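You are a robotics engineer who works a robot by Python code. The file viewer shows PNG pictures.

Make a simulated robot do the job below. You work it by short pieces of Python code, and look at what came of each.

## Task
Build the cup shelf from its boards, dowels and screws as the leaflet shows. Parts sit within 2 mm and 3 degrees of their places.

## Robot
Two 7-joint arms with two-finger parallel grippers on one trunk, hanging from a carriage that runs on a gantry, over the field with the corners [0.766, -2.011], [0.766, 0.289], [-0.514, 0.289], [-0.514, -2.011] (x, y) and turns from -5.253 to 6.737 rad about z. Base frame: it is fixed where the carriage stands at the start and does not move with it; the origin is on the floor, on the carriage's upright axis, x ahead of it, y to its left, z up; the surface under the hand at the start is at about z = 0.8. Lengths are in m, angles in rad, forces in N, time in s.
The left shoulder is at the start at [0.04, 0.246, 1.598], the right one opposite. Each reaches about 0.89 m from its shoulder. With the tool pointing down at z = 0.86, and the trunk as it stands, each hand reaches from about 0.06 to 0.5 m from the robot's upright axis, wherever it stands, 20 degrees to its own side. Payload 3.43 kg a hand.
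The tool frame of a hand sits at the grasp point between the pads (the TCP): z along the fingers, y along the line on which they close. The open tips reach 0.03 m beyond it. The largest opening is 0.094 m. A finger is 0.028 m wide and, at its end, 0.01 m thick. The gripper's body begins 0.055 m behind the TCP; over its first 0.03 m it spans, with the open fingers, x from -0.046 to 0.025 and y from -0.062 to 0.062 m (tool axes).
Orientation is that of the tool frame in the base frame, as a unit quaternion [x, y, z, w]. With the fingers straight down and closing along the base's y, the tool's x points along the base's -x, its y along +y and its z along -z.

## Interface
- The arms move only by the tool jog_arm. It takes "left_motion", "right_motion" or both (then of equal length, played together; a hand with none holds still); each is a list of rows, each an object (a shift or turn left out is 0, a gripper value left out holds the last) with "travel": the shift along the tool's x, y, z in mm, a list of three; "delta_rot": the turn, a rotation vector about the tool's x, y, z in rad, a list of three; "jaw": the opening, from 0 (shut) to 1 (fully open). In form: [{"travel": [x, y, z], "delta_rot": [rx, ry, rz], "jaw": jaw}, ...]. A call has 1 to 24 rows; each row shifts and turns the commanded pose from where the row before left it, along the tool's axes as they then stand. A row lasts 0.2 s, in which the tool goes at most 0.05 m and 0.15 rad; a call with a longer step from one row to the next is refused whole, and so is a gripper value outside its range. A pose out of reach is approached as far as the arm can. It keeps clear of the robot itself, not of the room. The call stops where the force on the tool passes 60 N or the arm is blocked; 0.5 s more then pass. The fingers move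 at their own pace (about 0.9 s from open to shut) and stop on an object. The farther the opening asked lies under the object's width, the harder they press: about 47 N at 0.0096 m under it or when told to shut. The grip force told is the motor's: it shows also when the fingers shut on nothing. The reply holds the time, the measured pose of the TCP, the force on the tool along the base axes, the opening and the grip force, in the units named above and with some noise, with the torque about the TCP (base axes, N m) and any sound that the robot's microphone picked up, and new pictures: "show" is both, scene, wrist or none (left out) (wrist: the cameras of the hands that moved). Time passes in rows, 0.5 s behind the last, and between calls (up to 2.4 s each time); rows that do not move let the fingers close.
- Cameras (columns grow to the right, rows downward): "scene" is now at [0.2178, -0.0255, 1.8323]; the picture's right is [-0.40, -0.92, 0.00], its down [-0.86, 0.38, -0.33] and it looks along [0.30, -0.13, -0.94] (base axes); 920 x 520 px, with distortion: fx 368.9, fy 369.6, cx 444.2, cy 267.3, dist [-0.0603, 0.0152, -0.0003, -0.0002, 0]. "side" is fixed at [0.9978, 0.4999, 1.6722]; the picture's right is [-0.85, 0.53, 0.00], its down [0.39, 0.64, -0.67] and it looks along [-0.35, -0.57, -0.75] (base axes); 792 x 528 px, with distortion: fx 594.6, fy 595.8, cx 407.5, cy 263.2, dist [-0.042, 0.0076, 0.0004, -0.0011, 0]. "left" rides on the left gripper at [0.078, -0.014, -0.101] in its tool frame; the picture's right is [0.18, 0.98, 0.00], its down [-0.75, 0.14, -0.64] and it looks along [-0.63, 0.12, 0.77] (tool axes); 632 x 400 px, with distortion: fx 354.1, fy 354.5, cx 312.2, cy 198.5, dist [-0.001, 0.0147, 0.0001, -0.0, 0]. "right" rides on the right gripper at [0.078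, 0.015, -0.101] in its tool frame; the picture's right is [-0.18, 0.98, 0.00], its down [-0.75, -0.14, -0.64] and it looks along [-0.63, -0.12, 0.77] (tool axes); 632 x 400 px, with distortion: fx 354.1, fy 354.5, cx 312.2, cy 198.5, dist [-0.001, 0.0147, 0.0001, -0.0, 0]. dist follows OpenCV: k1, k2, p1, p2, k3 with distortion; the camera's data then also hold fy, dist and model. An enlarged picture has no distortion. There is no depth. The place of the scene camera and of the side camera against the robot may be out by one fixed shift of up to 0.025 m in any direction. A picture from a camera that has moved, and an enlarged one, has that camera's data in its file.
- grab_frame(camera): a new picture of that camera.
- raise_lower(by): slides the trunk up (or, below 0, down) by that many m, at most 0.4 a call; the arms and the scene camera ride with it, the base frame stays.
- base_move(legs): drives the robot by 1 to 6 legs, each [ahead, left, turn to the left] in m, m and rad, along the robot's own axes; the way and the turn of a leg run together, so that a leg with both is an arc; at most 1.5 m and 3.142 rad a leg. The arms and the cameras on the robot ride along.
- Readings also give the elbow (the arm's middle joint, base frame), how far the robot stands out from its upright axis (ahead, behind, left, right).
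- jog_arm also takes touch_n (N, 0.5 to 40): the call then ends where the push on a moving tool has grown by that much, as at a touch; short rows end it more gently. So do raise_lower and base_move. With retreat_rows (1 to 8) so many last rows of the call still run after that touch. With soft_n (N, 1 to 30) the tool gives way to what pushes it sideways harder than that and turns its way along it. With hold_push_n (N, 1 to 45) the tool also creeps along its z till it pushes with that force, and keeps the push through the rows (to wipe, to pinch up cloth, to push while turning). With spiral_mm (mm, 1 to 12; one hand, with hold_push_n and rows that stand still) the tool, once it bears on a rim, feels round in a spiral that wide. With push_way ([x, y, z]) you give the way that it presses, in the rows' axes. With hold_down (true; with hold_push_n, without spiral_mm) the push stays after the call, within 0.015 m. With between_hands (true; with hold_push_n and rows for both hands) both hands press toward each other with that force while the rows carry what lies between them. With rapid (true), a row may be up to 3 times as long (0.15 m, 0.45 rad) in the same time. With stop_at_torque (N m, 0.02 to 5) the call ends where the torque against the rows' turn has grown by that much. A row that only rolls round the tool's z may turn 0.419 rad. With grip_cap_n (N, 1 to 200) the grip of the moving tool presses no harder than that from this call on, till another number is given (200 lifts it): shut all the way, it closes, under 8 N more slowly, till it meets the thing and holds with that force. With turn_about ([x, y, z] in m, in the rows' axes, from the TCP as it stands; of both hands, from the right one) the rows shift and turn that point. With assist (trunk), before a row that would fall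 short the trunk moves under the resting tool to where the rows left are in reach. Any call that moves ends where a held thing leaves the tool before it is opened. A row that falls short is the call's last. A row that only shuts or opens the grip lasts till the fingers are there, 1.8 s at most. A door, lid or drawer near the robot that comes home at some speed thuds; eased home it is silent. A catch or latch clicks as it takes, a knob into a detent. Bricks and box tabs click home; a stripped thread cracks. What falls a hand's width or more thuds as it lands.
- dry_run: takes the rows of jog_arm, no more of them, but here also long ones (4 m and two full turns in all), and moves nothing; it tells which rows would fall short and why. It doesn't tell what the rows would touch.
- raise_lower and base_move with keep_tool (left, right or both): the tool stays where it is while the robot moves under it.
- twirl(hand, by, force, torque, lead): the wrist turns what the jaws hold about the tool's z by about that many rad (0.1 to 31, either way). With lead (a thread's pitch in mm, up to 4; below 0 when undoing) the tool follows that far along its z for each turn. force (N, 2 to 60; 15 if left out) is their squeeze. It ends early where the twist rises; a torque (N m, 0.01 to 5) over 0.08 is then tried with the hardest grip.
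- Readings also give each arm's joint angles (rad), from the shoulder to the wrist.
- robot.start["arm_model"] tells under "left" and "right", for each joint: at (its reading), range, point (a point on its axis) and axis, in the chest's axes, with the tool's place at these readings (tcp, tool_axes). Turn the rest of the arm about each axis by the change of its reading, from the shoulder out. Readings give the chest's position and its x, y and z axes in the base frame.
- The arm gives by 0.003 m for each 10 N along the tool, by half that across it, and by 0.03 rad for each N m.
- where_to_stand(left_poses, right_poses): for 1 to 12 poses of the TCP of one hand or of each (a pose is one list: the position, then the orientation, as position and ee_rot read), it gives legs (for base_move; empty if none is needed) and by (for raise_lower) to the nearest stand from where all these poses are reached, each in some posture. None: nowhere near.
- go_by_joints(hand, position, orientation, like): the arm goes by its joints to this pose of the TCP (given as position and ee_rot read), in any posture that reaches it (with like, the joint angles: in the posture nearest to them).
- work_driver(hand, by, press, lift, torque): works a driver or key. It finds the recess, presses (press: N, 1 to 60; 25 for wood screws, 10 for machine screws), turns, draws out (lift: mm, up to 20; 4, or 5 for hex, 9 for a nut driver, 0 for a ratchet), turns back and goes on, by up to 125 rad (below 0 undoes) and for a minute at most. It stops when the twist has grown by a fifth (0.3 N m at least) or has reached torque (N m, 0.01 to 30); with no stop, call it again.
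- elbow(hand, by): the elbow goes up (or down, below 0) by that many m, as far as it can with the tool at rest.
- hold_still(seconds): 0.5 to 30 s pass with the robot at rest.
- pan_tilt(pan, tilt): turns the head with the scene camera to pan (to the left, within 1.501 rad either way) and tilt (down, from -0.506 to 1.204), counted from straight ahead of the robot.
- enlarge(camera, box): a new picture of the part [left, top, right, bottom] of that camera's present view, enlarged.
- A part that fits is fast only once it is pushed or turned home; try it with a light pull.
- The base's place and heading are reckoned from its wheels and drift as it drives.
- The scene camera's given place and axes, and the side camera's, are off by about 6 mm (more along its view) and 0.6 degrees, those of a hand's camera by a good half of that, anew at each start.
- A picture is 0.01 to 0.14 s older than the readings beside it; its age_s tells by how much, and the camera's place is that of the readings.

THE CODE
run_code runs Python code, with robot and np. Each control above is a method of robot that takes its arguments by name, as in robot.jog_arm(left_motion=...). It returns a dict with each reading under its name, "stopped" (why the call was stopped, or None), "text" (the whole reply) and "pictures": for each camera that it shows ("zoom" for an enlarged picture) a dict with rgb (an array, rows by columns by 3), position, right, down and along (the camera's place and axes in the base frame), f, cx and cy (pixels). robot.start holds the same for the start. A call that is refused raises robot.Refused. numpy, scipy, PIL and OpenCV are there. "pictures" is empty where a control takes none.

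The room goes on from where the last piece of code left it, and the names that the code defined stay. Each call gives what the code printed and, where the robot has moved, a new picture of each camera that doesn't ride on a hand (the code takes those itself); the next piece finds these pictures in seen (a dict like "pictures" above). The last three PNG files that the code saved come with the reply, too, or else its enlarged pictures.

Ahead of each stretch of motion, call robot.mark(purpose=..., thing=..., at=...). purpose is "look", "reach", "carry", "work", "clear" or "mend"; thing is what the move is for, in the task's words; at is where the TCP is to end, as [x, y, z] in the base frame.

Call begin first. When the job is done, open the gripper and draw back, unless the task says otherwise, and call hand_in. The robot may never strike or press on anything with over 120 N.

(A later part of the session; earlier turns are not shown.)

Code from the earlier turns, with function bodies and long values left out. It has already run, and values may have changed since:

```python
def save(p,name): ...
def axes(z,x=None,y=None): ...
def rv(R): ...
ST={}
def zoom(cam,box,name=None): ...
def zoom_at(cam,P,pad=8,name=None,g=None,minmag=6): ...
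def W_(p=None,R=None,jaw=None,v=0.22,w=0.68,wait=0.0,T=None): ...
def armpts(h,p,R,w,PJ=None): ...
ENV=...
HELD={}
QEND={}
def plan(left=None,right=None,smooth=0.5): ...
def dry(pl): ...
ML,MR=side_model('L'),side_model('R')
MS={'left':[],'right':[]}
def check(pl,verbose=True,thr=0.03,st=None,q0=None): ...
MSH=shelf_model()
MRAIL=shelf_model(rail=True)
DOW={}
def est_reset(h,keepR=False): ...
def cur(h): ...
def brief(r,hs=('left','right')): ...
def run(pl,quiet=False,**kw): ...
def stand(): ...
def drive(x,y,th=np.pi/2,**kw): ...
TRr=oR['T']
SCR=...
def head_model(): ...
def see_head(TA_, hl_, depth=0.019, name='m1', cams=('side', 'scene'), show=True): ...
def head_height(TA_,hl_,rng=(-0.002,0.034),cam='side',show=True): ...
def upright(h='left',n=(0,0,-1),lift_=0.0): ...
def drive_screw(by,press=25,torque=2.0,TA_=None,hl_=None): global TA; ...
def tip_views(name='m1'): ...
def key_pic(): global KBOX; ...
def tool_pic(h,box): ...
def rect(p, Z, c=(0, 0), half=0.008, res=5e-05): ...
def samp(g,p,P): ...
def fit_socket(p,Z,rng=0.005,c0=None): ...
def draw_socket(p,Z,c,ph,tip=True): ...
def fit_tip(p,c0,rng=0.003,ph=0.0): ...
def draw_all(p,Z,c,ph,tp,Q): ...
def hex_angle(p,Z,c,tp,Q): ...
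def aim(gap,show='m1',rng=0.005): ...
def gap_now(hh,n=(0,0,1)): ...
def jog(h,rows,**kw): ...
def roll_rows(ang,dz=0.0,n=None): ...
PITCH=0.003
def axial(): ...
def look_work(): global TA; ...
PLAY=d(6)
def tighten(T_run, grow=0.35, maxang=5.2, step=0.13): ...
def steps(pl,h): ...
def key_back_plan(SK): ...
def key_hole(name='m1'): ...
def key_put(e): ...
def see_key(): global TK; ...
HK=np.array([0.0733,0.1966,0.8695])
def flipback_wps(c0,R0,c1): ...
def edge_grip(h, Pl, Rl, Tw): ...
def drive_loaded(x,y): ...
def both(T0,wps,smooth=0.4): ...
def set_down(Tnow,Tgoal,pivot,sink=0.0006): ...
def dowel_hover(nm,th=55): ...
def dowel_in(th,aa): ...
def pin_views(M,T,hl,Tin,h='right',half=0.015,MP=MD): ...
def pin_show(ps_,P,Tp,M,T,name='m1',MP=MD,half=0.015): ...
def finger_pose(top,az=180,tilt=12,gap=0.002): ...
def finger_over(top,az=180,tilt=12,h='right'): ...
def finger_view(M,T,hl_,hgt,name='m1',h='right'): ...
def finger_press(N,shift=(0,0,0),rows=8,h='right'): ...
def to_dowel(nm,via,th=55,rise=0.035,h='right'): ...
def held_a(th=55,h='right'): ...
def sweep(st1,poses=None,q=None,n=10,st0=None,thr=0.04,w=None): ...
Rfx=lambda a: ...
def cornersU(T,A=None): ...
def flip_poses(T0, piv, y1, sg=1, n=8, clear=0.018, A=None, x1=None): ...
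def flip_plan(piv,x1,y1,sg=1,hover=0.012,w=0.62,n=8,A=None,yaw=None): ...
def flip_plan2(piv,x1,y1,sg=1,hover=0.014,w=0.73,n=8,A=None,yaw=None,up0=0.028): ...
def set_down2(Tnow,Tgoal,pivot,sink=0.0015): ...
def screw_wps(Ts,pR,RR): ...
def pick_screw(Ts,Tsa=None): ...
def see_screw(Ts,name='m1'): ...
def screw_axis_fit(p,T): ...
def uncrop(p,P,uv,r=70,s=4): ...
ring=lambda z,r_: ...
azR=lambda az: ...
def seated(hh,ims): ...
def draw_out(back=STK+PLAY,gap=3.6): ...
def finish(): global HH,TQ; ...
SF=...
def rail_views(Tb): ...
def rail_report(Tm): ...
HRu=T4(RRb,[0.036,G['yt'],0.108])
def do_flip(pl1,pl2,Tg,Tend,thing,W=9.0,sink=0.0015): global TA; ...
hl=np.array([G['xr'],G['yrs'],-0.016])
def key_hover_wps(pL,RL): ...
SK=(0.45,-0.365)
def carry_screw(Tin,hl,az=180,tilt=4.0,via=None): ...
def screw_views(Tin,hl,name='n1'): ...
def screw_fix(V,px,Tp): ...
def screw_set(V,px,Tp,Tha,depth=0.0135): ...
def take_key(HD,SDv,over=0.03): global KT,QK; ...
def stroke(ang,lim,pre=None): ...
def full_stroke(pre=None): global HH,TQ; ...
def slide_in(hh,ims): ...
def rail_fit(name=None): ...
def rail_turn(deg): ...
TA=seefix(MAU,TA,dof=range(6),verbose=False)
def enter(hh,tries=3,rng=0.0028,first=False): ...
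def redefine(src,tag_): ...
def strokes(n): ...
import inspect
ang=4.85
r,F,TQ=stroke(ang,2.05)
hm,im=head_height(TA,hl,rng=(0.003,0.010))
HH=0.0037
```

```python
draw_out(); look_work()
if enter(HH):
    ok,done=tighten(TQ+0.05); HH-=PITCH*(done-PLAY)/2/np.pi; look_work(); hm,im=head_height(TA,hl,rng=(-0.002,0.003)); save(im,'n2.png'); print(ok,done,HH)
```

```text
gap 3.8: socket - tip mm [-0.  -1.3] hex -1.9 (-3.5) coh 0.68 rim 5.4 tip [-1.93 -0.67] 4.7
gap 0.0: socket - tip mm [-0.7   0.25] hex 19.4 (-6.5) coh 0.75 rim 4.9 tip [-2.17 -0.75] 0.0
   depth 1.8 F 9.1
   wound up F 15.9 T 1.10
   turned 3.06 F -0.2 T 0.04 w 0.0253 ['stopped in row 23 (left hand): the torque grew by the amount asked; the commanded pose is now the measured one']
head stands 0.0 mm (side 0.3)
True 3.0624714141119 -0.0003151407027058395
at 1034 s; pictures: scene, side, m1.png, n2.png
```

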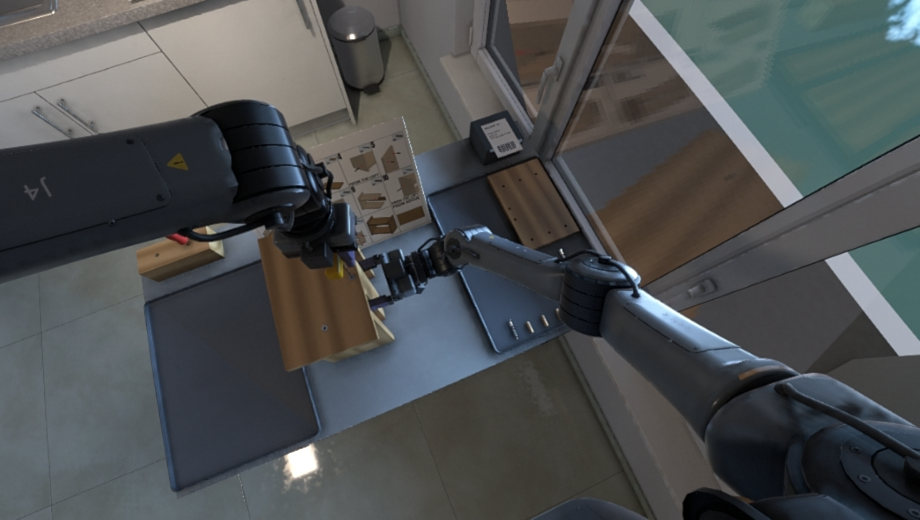

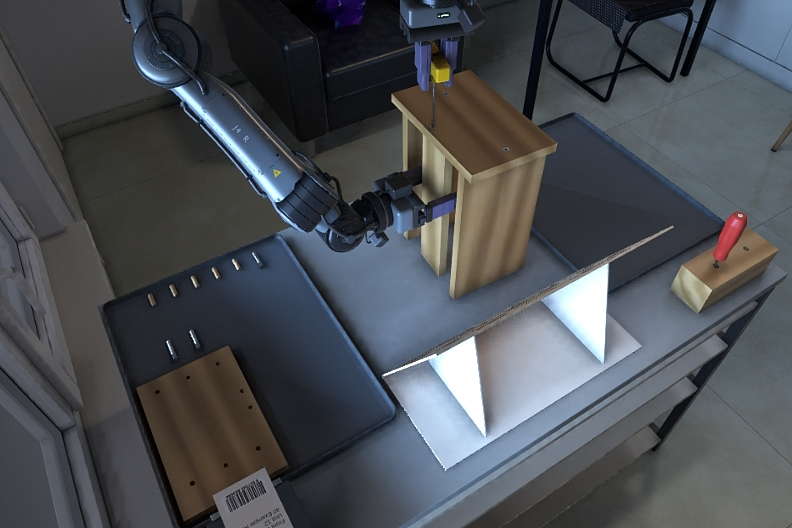

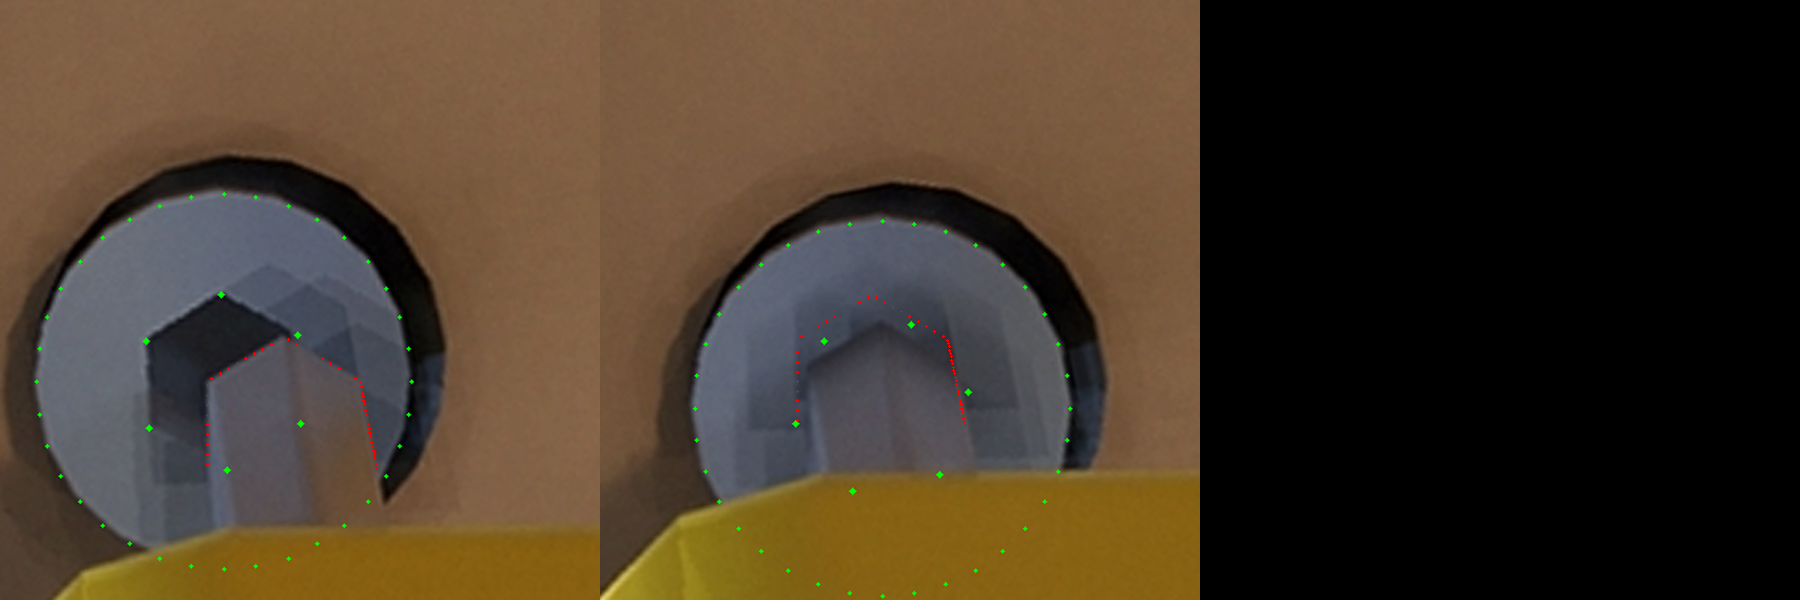

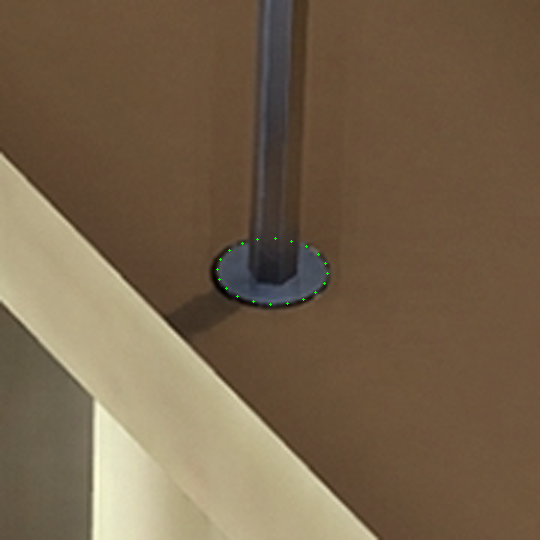

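```python
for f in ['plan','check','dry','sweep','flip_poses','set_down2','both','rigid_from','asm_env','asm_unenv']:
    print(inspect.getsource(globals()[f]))
print(list(ENV.keys())); print(HELD.keys()); brief()
```

```text
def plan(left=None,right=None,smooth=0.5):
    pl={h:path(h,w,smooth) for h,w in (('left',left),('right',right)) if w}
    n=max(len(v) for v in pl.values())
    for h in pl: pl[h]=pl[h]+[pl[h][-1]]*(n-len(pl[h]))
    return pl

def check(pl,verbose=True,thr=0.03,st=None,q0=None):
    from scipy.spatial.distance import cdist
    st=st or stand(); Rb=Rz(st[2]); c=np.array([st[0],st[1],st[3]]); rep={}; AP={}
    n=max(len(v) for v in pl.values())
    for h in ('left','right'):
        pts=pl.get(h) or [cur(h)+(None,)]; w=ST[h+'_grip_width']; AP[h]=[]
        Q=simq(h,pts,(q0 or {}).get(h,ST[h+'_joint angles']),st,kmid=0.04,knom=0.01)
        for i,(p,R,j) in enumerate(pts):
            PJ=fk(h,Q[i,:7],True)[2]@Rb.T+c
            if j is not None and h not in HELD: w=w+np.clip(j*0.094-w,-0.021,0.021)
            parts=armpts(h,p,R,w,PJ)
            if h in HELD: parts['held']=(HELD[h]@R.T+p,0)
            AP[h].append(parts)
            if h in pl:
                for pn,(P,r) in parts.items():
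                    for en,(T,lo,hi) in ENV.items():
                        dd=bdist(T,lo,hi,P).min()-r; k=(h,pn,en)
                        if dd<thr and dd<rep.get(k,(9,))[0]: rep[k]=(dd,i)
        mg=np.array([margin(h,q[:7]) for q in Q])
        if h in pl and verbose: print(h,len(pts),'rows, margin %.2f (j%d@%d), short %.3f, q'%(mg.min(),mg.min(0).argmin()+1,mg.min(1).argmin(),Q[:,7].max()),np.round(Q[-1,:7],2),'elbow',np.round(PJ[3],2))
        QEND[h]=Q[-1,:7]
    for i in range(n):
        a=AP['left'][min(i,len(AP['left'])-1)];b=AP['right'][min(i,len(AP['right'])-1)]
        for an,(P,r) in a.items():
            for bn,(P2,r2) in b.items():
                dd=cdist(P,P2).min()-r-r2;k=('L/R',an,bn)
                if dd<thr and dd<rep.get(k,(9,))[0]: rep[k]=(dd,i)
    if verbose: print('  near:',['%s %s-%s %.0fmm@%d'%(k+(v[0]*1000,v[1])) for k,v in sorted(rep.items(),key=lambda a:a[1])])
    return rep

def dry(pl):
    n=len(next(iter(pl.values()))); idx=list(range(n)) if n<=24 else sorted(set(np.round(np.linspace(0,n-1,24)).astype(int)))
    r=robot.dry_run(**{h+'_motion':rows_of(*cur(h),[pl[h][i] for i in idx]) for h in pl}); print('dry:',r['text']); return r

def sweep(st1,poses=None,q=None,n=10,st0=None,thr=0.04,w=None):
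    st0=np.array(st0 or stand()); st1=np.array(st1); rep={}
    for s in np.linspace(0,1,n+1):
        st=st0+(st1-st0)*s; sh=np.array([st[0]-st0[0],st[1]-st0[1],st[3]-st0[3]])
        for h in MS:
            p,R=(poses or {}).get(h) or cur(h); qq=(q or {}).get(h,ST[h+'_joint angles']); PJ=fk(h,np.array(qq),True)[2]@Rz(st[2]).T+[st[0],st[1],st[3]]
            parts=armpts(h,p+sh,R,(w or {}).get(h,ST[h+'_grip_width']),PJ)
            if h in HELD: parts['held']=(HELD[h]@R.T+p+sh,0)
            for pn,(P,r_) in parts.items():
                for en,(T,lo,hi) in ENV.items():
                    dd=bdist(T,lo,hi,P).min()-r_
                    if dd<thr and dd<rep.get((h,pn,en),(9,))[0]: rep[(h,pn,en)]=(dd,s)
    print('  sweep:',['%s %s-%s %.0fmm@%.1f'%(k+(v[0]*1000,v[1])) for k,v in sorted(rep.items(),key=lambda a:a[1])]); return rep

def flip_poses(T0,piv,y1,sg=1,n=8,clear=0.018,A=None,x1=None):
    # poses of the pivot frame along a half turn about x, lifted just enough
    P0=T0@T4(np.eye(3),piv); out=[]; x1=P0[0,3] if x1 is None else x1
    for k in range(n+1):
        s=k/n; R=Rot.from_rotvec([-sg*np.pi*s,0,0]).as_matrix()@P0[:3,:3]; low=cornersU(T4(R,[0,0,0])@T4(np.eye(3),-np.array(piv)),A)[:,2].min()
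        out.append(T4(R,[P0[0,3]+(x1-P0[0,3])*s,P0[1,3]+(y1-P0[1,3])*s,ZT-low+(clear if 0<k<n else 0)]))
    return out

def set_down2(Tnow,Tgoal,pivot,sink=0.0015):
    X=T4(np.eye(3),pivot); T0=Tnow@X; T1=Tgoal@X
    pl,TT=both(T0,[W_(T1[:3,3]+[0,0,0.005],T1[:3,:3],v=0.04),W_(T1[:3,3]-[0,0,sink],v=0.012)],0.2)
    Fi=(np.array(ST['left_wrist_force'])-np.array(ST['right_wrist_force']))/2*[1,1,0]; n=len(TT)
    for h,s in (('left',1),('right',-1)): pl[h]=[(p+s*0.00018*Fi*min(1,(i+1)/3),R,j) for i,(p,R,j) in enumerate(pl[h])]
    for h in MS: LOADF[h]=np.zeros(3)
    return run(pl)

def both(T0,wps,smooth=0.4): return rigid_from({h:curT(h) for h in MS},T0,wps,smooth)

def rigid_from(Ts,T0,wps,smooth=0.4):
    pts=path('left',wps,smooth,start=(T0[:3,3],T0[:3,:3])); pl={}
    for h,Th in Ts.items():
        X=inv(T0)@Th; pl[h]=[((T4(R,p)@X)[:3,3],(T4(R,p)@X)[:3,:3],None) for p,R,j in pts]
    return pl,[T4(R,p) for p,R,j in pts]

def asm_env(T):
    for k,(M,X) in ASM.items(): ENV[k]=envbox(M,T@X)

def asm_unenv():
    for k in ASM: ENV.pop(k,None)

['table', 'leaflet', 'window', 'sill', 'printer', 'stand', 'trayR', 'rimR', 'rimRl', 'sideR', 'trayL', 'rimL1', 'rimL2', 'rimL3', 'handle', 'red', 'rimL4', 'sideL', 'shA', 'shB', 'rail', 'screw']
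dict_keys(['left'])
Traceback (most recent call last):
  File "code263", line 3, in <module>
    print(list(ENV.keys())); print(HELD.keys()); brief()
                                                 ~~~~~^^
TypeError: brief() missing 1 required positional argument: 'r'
at 1034 s; pictures: none, as the robot has not moved
```

```python
np.set_printoptions(suppress=True,precision=4,linewidth=160)
for k,(T,lo,hi) in ENV.items(): print(k,np.round(T[:3,3],3),np.round(np.rad2deg(rv(T[:3,:3])),1),np.round(lo,3),np.round(hi,3))
print(MSH['boxes'],MRAIL['boxes'],MR); print(TRr); print(DOW); print(SCR)
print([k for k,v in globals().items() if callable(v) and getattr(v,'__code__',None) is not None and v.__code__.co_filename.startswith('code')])
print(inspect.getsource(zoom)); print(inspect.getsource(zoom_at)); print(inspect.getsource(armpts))
p=zoom_at('side',[[0.78,-0.38,0.8],[1.16,-0.38,0.8],[1.16,0.15,0.8],[0.78,0.12,0.8]],5); save(p['rgb'],'t1.png')
```

```text
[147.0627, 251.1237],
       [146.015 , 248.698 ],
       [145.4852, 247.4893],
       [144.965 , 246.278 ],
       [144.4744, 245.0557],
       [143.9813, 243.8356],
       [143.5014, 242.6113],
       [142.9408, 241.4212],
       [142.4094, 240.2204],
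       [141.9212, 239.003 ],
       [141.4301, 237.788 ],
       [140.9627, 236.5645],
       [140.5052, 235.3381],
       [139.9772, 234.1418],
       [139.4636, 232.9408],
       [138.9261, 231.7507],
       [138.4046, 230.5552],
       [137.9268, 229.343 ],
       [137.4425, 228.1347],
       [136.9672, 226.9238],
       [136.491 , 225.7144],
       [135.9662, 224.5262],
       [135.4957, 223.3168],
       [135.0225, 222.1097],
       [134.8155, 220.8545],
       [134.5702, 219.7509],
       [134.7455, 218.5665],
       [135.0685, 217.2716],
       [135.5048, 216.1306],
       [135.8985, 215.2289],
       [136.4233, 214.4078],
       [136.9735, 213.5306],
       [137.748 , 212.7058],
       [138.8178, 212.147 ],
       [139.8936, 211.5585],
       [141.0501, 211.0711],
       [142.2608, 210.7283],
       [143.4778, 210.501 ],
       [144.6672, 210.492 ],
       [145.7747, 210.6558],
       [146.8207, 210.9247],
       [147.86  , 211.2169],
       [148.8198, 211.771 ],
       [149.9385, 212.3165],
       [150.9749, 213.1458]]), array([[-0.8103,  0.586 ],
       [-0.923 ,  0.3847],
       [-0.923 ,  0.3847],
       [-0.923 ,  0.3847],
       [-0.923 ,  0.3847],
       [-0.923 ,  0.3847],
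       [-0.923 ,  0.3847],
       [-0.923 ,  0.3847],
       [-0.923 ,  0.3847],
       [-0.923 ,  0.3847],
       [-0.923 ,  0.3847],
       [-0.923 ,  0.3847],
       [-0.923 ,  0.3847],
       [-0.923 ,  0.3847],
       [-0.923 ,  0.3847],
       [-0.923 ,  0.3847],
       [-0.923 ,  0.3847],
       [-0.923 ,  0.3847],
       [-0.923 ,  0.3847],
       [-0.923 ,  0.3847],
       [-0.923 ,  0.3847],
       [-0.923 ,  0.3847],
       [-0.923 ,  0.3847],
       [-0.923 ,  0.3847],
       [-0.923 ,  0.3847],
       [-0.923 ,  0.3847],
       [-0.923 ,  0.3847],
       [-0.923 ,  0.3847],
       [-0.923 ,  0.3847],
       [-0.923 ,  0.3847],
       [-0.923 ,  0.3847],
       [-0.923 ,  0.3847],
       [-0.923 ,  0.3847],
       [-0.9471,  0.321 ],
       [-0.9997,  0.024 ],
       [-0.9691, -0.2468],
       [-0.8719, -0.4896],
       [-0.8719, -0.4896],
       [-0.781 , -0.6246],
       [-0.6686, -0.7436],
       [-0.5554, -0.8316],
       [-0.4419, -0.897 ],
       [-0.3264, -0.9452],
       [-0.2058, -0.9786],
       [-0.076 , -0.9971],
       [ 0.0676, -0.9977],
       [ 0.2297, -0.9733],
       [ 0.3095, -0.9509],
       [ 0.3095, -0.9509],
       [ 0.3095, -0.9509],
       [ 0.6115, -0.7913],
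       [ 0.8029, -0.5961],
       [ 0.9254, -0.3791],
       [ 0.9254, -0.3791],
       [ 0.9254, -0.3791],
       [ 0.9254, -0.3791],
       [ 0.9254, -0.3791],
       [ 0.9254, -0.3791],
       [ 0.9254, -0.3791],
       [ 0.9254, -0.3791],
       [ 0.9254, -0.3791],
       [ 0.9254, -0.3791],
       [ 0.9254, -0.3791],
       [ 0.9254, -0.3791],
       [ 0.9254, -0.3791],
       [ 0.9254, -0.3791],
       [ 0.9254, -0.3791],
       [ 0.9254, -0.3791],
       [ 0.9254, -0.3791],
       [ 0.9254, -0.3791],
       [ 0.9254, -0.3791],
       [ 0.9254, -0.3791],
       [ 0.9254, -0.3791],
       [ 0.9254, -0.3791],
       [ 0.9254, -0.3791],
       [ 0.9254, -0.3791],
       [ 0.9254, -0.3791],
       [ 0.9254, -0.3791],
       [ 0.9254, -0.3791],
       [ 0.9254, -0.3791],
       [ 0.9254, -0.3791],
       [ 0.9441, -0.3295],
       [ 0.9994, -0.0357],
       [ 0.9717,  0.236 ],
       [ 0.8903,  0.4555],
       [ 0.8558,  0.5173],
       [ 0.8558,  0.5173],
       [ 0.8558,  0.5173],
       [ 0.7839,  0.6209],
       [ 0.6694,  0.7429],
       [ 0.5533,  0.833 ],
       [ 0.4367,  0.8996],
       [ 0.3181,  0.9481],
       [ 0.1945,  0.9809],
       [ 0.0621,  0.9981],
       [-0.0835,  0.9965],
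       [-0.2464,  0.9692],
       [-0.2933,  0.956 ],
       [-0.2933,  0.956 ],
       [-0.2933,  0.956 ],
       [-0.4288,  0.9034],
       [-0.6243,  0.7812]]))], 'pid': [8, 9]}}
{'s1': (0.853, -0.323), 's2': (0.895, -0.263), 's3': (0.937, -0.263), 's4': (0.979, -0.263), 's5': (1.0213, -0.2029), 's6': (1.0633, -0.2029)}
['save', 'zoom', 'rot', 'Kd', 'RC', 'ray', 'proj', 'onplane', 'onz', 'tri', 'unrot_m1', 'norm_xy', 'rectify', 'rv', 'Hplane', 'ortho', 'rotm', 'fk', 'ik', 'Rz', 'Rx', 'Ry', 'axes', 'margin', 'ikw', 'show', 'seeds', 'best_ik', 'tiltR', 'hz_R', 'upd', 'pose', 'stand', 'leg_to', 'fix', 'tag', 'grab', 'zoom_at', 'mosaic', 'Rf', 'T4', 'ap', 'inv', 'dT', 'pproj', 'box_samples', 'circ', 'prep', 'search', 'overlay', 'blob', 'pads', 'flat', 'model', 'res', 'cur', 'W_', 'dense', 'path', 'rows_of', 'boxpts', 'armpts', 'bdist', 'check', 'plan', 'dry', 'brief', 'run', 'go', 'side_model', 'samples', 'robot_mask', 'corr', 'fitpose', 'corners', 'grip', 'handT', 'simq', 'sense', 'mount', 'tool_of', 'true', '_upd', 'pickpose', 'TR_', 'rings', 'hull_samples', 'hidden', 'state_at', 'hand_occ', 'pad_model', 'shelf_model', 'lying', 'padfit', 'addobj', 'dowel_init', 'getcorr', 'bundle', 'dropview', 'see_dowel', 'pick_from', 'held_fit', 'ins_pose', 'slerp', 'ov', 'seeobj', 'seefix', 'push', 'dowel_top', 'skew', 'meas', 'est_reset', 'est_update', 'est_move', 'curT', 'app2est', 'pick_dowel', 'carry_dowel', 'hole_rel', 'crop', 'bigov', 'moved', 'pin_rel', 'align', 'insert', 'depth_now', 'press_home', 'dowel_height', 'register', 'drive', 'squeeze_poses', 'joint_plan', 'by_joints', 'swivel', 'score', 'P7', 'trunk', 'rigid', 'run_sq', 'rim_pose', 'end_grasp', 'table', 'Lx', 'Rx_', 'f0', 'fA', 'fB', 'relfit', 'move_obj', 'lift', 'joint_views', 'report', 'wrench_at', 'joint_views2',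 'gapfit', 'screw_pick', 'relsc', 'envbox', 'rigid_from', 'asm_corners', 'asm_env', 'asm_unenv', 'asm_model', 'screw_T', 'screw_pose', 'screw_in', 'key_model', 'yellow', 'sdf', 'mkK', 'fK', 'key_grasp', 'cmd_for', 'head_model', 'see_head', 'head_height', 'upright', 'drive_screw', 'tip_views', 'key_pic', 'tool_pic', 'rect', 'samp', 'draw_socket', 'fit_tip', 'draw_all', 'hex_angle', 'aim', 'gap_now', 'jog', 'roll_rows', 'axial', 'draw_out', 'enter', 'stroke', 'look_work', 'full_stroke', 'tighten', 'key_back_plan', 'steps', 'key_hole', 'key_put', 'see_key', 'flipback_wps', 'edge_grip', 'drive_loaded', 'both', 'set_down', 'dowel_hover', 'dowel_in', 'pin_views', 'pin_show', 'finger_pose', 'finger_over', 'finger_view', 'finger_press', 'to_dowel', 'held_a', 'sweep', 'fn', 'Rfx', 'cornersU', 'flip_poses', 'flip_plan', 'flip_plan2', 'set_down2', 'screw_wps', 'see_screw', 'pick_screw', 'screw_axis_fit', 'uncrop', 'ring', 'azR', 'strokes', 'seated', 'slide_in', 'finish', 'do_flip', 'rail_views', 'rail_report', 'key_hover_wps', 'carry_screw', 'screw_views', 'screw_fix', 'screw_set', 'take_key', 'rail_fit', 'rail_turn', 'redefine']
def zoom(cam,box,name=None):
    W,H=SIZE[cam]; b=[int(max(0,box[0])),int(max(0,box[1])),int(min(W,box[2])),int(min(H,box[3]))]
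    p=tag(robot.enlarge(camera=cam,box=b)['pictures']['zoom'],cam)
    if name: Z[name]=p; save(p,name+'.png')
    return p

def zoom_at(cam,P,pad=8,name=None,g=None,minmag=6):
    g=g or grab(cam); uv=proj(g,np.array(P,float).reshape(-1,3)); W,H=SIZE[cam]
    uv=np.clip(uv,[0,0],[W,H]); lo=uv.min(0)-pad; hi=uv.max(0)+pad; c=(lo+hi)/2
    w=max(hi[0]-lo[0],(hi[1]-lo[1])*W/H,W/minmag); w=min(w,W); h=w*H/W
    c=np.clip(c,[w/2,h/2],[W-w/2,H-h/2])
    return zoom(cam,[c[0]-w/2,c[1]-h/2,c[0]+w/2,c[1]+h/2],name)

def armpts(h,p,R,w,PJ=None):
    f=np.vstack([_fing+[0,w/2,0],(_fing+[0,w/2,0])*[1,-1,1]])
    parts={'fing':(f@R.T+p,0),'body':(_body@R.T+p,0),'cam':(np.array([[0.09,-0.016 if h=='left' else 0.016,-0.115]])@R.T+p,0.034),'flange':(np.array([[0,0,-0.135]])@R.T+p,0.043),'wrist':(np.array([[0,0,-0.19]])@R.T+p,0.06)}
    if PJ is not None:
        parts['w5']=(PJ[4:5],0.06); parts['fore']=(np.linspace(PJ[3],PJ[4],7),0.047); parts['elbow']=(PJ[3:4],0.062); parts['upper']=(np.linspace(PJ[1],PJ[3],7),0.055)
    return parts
at 1034 s; pictures: t1.png
```

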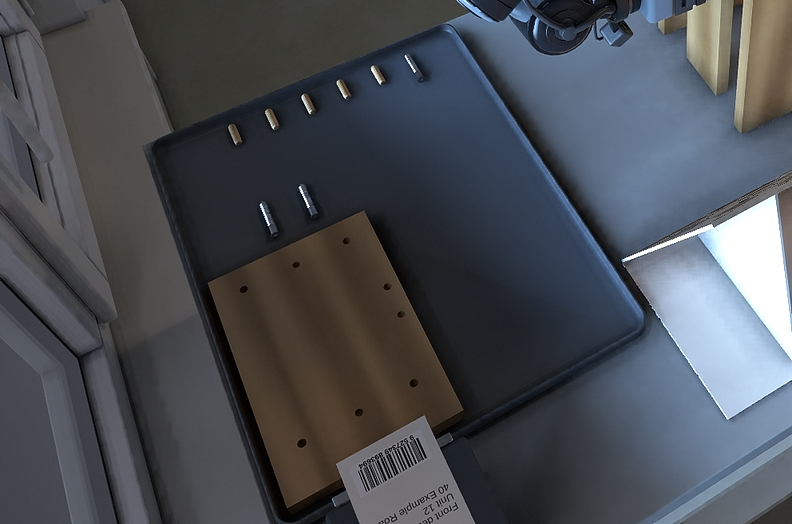

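```python
for k,(T,lo,hi) in ENV.items(): print(k,np.round(T[:3,3],3),np.round(np.rad2deg(rv(T[:3,:3])),1),np.round(lo,3),np.round(hi,3))
print(MSH['boxes'],MRAIL['boxes'],MR); print(TRr); print({k:np.round(v['T'][:3,3],4).tolist() for k,v in DOW.items()})
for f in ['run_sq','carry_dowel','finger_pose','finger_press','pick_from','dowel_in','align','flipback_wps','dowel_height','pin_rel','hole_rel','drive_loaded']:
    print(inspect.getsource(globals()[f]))
```

```text
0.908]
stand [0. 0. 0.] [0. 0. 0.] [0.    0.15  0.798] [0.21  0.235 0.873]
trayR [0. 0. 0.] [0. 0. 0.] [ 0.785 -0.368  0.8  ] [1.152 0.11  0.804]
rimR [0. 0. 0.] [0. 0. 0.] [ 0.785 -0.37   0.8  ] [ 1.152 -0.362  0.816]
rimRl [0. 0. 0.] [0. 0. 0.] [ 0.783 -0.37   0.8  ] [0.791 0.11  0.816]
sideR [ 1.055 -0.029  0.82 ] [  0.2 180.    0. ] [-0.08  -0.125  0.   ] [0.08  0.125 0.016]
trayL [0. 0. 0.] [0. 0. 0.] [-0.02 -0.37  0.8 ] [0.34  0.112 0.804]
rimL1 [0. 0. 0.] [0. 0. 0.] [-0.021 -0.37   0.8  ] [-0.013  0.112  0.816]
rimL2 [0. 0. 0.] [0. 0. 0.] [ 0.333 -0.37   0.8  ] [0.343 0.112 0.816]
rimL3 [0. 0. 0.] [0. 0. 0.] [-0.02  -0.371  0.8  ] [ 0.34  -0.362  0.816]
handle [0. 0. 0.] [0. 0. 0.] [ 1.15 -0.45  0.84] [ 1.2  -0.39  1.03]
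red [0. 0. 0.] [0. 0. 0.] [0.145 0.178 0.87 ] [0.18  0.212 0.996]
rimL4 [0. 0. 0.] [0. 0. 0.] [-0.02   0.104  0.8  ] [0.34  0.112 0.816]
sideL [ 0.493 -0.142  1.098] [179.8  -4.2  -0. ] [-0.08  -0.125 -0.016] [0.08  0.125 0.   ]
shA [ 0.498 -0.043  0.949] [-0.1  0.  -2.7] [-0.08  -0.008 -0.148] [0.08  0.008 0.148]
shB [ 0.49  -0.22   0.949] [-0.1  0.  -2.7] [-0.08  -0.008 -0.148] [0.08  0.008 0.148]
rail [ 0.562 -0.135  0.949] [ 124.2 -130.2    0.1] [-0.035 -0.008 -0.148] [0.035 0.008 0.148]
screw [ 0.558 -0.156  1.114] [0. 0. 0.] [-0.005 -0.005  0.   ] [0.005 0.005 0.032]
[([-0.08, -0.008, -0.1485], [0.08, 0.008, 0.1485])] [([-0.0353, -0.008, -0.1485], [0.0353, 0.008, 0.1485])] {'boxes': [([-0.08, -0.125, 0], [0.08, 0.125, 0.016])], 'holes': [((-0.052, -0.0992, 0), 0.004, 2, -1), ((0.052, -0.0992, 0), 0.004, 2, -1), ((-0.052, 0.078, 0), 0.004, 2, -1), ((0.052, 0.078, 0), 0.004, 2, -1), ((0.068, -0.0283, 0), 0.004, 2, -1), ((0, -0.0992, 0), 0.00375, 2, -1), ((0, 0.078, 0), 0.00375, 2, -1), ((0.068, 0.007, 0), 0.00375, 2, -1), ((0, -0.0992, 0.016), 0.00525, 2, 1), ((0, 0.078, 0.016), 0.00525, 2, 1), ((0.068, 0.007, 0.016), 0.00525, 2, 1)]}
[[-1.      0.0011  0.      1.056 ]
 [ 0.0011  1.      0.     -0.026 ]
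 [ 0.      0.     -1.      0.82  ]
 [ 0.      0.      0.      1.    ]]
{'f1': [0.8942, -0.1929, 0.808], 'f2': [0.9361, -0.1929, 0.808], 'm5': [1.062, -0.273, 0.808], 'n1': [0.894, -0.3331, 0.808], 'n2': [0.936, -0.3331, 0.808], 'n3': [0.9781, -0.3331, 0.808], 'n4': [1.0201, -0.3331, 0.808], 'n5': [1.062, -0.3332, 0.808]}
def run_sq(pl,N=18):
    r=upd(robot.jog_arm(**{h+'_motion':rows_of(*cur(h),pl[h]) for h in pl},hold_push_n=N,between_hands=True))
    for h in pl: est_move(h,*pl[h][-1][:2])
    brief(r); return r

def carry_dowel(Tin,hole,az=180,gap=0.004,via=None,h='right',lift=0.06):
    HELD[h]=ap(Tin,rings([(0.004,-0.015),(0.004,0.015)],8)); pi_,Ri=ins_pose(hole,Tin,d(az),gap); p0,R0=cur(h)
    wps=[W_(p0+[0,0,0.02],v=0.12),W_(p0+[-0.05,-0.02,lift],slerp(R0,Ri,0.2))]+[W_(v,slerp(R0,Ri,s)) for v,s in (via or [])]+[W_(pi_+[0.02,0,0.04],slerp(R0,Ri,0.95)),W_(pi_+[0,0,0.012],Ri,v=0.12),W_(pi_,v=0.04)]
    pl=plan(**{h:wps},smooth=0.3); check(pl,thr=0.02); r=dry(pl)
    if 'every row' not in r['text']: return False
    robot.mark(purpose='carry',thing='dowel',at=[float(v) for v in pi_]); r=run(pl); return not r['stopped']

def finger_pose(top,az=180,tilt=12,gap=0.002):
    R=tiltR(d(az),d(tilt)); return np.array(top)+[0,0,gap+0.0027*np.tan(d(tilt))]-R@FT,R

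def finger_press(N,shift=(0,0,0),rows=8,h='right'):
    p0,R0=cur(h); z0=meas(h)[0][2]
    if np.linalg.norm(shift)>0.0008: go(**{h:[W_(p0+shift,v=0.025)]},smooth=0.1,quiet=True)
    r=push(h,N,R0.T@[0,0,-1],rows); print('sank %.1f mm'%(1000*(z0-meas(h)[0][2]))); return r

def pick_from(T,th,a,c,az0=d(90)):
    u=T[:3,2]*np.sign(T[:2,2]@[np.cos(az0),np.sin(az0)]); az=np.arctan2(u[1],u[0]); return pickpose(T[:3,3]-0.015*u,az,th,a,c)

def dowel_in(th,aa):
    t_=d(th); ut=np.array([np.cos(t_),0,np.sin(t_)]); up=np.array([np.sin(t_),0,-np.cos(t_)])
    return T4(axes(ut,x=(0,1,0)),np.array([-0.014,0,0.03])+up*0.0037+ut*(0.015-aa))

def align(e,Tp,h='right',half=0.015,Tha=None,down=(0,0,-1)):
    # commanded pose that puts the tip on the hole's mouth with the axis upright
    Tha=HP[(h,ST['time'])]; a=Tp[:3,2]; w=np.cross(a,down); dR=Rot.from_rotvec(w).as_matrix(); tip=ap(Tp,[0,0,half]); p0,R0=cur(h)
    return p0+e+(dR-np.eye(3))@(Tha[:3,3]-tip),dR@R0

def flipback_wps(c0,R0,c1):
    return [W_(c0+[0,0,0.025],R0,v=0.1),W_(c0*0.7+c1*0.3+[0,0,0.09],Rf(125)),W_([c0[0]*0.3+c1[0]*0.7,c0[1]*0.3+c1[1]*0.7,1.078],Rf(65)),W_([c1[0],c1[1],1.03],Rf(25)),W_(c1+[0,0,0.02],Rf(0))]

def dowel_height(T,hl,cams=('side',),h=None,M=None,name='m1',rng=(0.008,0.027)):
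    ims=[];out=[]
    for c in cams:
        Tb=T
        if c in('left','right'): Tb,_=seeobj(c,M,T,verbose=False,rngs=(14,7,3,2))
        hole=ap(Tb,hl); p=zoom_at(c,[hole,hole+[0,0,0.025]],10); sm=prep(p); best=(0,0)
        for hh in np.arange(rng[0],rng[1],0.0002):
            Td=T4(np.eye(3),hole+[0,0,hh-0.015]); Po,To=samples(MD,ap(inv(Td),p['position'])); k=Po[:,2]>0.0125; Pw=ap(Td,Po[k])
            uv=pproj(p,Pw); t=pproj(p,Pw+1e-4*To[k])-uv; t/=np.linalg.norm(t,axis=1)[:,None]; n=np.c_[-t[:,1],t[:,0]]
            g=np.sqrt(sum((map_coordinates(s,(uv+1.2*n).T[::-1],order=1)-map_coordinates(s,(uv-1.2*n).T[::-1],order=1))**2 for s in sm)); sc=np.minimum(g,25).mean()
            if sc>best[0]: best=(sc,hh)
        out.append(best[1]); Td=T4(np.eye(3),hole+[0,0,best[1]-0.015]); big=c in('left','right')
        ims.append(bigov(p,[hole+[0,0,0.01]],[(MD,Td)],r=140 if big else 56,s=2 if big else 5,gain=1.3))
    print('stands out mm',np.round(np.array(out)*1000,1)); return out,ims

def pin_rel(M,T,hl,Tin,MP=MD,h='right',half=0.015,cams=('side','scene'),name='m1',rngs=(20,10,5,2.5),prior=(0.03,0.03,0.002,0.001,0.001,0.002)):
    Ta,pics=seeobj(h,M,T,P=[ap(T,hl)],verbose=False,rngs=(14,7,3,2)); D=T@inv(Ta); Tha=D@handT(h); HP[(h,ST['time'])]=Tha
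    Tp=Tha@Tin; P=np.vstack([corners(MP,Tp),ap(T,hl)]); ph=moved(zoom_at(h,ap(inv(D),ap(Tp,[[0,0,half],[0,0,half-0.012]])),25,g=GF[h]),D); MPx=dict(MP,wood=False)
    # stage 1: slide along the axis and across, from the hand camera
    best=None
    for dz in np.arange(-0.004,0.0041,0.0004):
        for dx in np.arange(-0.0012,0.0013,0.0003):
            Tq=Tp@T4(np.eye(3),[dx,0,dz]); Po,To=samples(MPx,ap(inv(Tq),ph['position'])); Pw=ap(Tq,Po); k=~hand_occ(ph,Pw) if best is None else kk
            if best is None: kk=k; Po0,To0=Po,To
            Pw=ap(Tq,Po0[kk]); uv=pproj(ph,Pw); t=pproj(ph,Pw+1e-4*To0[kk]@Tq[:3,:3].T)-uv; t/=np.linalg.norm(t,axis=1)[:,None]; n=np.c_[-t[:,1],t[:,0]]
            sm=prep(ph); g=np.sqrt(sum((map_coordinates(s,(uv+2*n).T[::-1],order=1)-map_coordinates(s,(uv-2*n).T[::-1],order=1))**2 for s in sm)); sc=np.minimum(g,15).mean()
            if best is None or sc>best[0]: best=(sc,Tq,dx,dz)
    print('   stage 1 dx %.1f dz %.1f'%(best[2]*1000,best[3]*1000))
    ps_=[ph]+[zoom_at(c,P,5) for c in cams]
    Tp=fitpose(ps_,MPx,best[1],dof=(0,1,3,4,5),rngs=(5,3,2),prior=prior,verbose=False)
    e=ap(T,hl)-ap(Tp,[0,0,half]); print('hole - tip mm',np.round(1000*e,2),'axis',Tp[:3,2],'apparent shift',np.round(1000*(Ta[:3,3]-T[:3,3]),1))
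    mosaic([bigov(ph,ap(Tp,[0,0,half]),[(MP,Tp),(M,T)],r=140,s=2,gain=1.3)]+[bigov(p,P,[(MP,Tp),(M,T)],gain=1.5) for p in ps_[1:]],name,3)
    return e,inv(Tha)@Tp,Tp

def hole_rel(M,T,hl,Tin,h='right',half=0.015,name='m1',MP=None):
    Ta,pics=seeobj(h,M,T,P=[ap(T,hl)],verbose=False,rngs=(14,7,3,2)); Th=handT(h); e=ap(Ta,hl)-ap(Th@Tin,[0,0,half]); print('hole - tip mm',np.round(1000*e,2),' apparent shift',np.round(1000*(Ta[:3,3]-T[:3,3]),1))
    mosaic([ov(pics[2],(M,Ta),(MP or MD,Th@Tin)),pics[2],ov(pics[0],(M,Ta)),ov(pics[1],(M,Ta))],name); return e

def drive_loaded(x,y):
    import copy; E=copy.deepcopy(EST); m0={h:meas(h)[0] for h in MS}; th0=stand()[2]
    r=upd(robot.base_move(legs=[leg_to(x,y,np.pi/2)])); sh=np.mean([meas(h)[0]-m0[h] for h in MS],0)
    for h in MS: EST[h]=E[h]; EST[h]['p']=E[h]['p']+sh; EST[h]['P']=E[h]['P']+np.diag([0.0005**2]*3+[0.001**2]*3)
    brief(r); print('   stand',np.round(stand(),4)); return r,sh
at 1034 s; pictures: none, as the robot has not moved
```

```python
ENV.pop('screw',None); look_work(); Tm=rail_fit()
for h in MS: est_reset(h)
print(stand(),TA, cur('right'), ST['right_joint angles'])
plL=key_back_plan(SK)
p0,R0=cur('right'); s=stand(); park=np.array([0.725,-0.245,1.0])+[s[0]-SF[0],s[1]-SF[1],0]
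Rpark=axes([-1,0,0],x=[0,0,-1])
plR=plan(right=[W_(wait=0.4),W_(jaw=1.0,wait=0.5),W_(p0-R0[:,2]*0.075,v=0.12),W_(park,Rpark,jaw=0.6)],smooth=0.3)
n=max(len(plL['left']),len(plR['right'])); pl={'left':plL['left']+[plL['left'][-1]]*(n-len(plL['left'])),'right':plR['right']+[plR['right'][-1]]*(n-len(plR['right']))}
check(pl); dry(pl)
sweep((SK[0],SK[1],np.pi/2,s[3]),poses={h:pl[h][-1][:2] for h in MS},q=dict(QEND),w={'right':0.056})
```

```text
side 472:0.15 107:0.27 | scene 330:0.12 59:0.08 | side 168:0.17 31:0.21
rail off mm [[0.08, 0.38, 0.62], [-0.3, 0.38, 0.54], [-1.04, 1.06, 0.58]]
[np.float64(0.6020518904298857), np.float64(-0.61554625000451), np.float64(1.579239517684782), np.float64(1.4997)] [[ 0.9989 -0.0466 -0.0006  0.4935]
 [-0.0466 -0.9989 -0.0019 -0.1422]
 [-0.0005  0.0019 -1.      1.0977]
 [ 0.      0.      0.      1.    ]] (array([ 0.5567, -0.1352,  0.9967]), array([[-0.0049, -0.0408, -0.9992],
       [-0.0012, -0.9992,  0.0408],
       [-1.    ,  0.0014,  0.0048]])) [0.649, 0.199, -1.216, 0.679, -0.59, 0.995, 0.202]
left 29 rows, margin 0.20 (j5@15), short 0.000, q [ 1.25  0.65 -1.77  0.96 -1.11  0.01  1.9 ] elbow [ 0.17 -0.31  1.4 ]
right 29 rows, margin 0.60 (j2@3), short 0.000, q [ 0.21  0.89 -1.02  1.33 -0.75  1.08 -0.04] elbow [ 1.09 -0.51  1.27]
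  near: ['right fing-rail 1mm@0', 'left held-sideL 2mm@0', 'right fing-shB 16mm@2', 'right fing-shA 17mm@5', 'left held-rail 18mm@0']
dry: every row is in reach
  sweep: ['left fing-red 24mm@0.8', 'left held-stand 28mm@0.9', 'left held-red 29mm@0.7', 'right elbow-window 35mm@0.0', 'right fing-shA 37mm@1.0']
at 1034 s; pictures: scene, side, 2936_zoom.png, 2938_zoom.png, 2940_zoom.png
```

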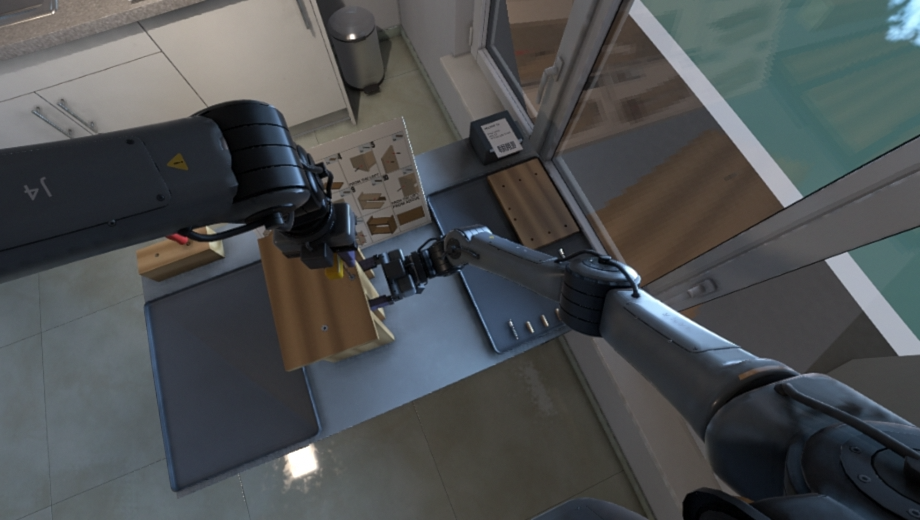

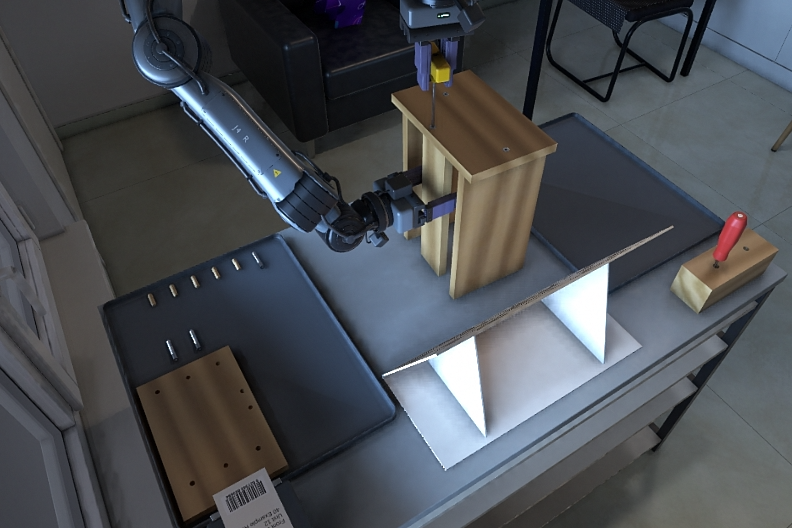

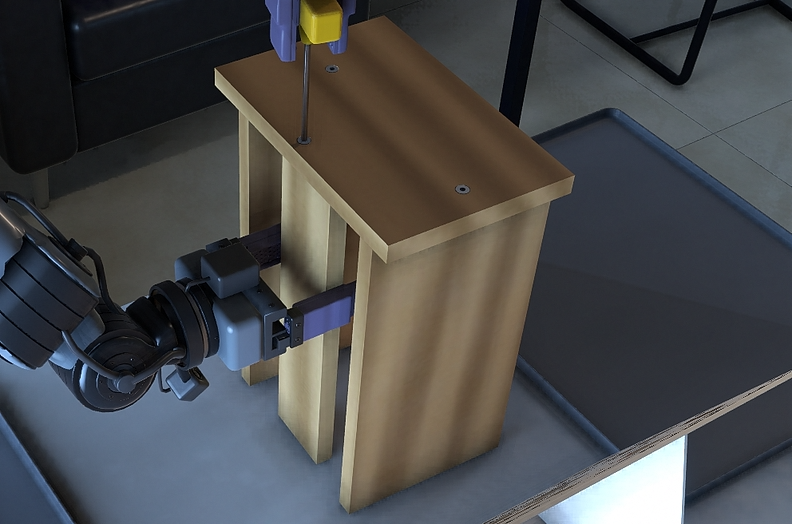

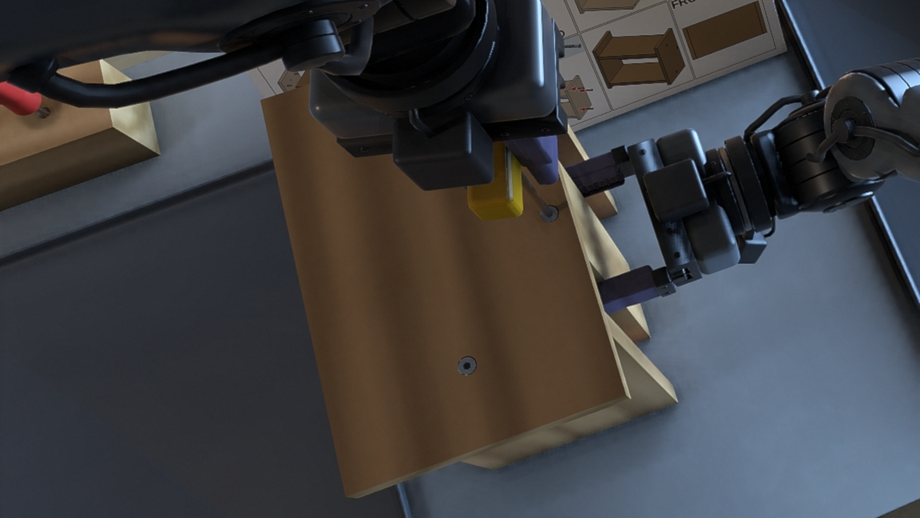

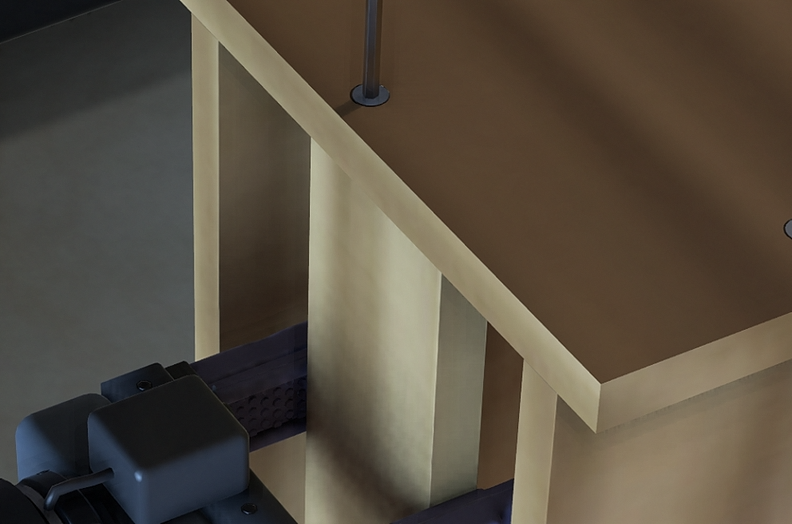

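```python
Tgr=TA@HRu; hov=Tgr[:3,3]-Tgr[:3,2]*0.11
plR=plan(right=[W_(wait=0.4),W_(jaw=1.0,wait=0.5),W_(p0-R0[:,2]*0.07,v=0.12),W_(hov,Tgr[:3,:3],jaw=0.5,v=0.15)],smooth=0.2)
n=max(len(plL['left']),len(plR['right'])); pl={'left':plL['left']+[plL['left'][-1]]*(n-len(plL['left'])),'right':plR['right']+[plR['right'][-1]]*(n-len(plR['right']))}
rep=check(pl); r=dry(pl); print(hov)
if 'every row' in r['text'] and all(v[0]>0.012 for k,v in rep.items() if v[1]>0):
    robot.mark(purpose='carry',thing='hex key back to its block',at=[float(v) for v in HK+[0,0,0.05]])
    r=run(pl)
    if not r['stopped']:
        sweep((SK[0],SK[1],np.pi/2,stand()[3]))
        r=drive(*SK,keep_tool='right'); e=key_hole()
```

```text
left 29 rows, margin 0.20 (j5@15), short 0.000, q [ 1.25  0.65 -1.77  0.96 -1.11  0.01  1.9 ] elbow [ 0.17 -0.31  1.4 ]
right 29 rows, margin 0.60 (j2@3), short 0.000, q [ 0.37  0.5  -1.    1.12 -0.72  0.85  0.07] elbow [ 0.99 -0.45  1.22]
  near: ['right fing-rail 1mm@0', 'left held-sideL 2mm@0', 'right fing-shB 16mm@2', 'right fing-shA 17mm@5', 'left held-rail 18mm@0']
dry: every row is in reach
[ 0.6356 -0.2271  0.9898]
left p [ 0.2234 -0.0587  1.0115] F [-0.2, -0.5, -0.6] T [0.0, -0.03, 0.01] w 0.0252 gf 47 q [ 1.4   0.64 -2.07  1.06 -0.97  0.15  2.07] | off mm [-1.3 -2.6  0.7] mrad [1. 1. 4.]
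right p [ 0.6355 -0.2267  0.9901] F [0.3, -0.2, 0.1] T [-0.03, 0.01, -0.02] w 0.0468 gf 0 q [ 0.39  0.53 -1.07  1.16 -0.63  0.87  0.14] | off mm [-0.2  0.5  0.3] mrad [-0. -1.  9.]
   ['time: 1040.7'] chest z 1.497
  sweep: ['right fing-rail -7mm@0.6', 'right body-shA -7mm@0.9', 'right fing-shA -6mm@0.9', 'right cam-shA 5mm@0.9', 'right fing-shB 8mm@0.2', 'right body-rail 9mm@0.8', 'right flange-shA 21mm@0.9', 'left fing-red 26mm@0.8', 'left held-stand 28mm@0.9', 'right body-leaflet 29mm@1.0', 'left held-red 31mm@0.7', 'right cam-leaflet 34mm@1.0']
left p [0.0721 0.1953 1.0116] F [-0.6, 0.4, -1.1] T [0.0, 0.02, -0.01] w 0.0252 gf 47 q [ 1.4   0.64 -2.07  1.06 -0.97  0.15  2.07] | off mm [0. 0. 0.] mrad [0. 0. 0.]
right p [ 0.6332 -0.2237  0.9899] F [0.6, 0.5, 0.7] T [0.02, -0.03, 0.01] w 0.0468 gf 0 q [-0.18  1.02 -1.01  1.59 -0.46  1.01 -0.09] | off mm [0. 0. 0.] mrad [0. 0. 0.]
   ['time: 1047.1'] chest z 1.4979
   stand [ 0.4476 -0.3618  1.5762  1.4979]
hole - tip mm [  2.5  -1.7 -30.8] by pose [  1.1  -1.4 -30.8]
at 1047 s; pictures: scene, side, m1.png
```

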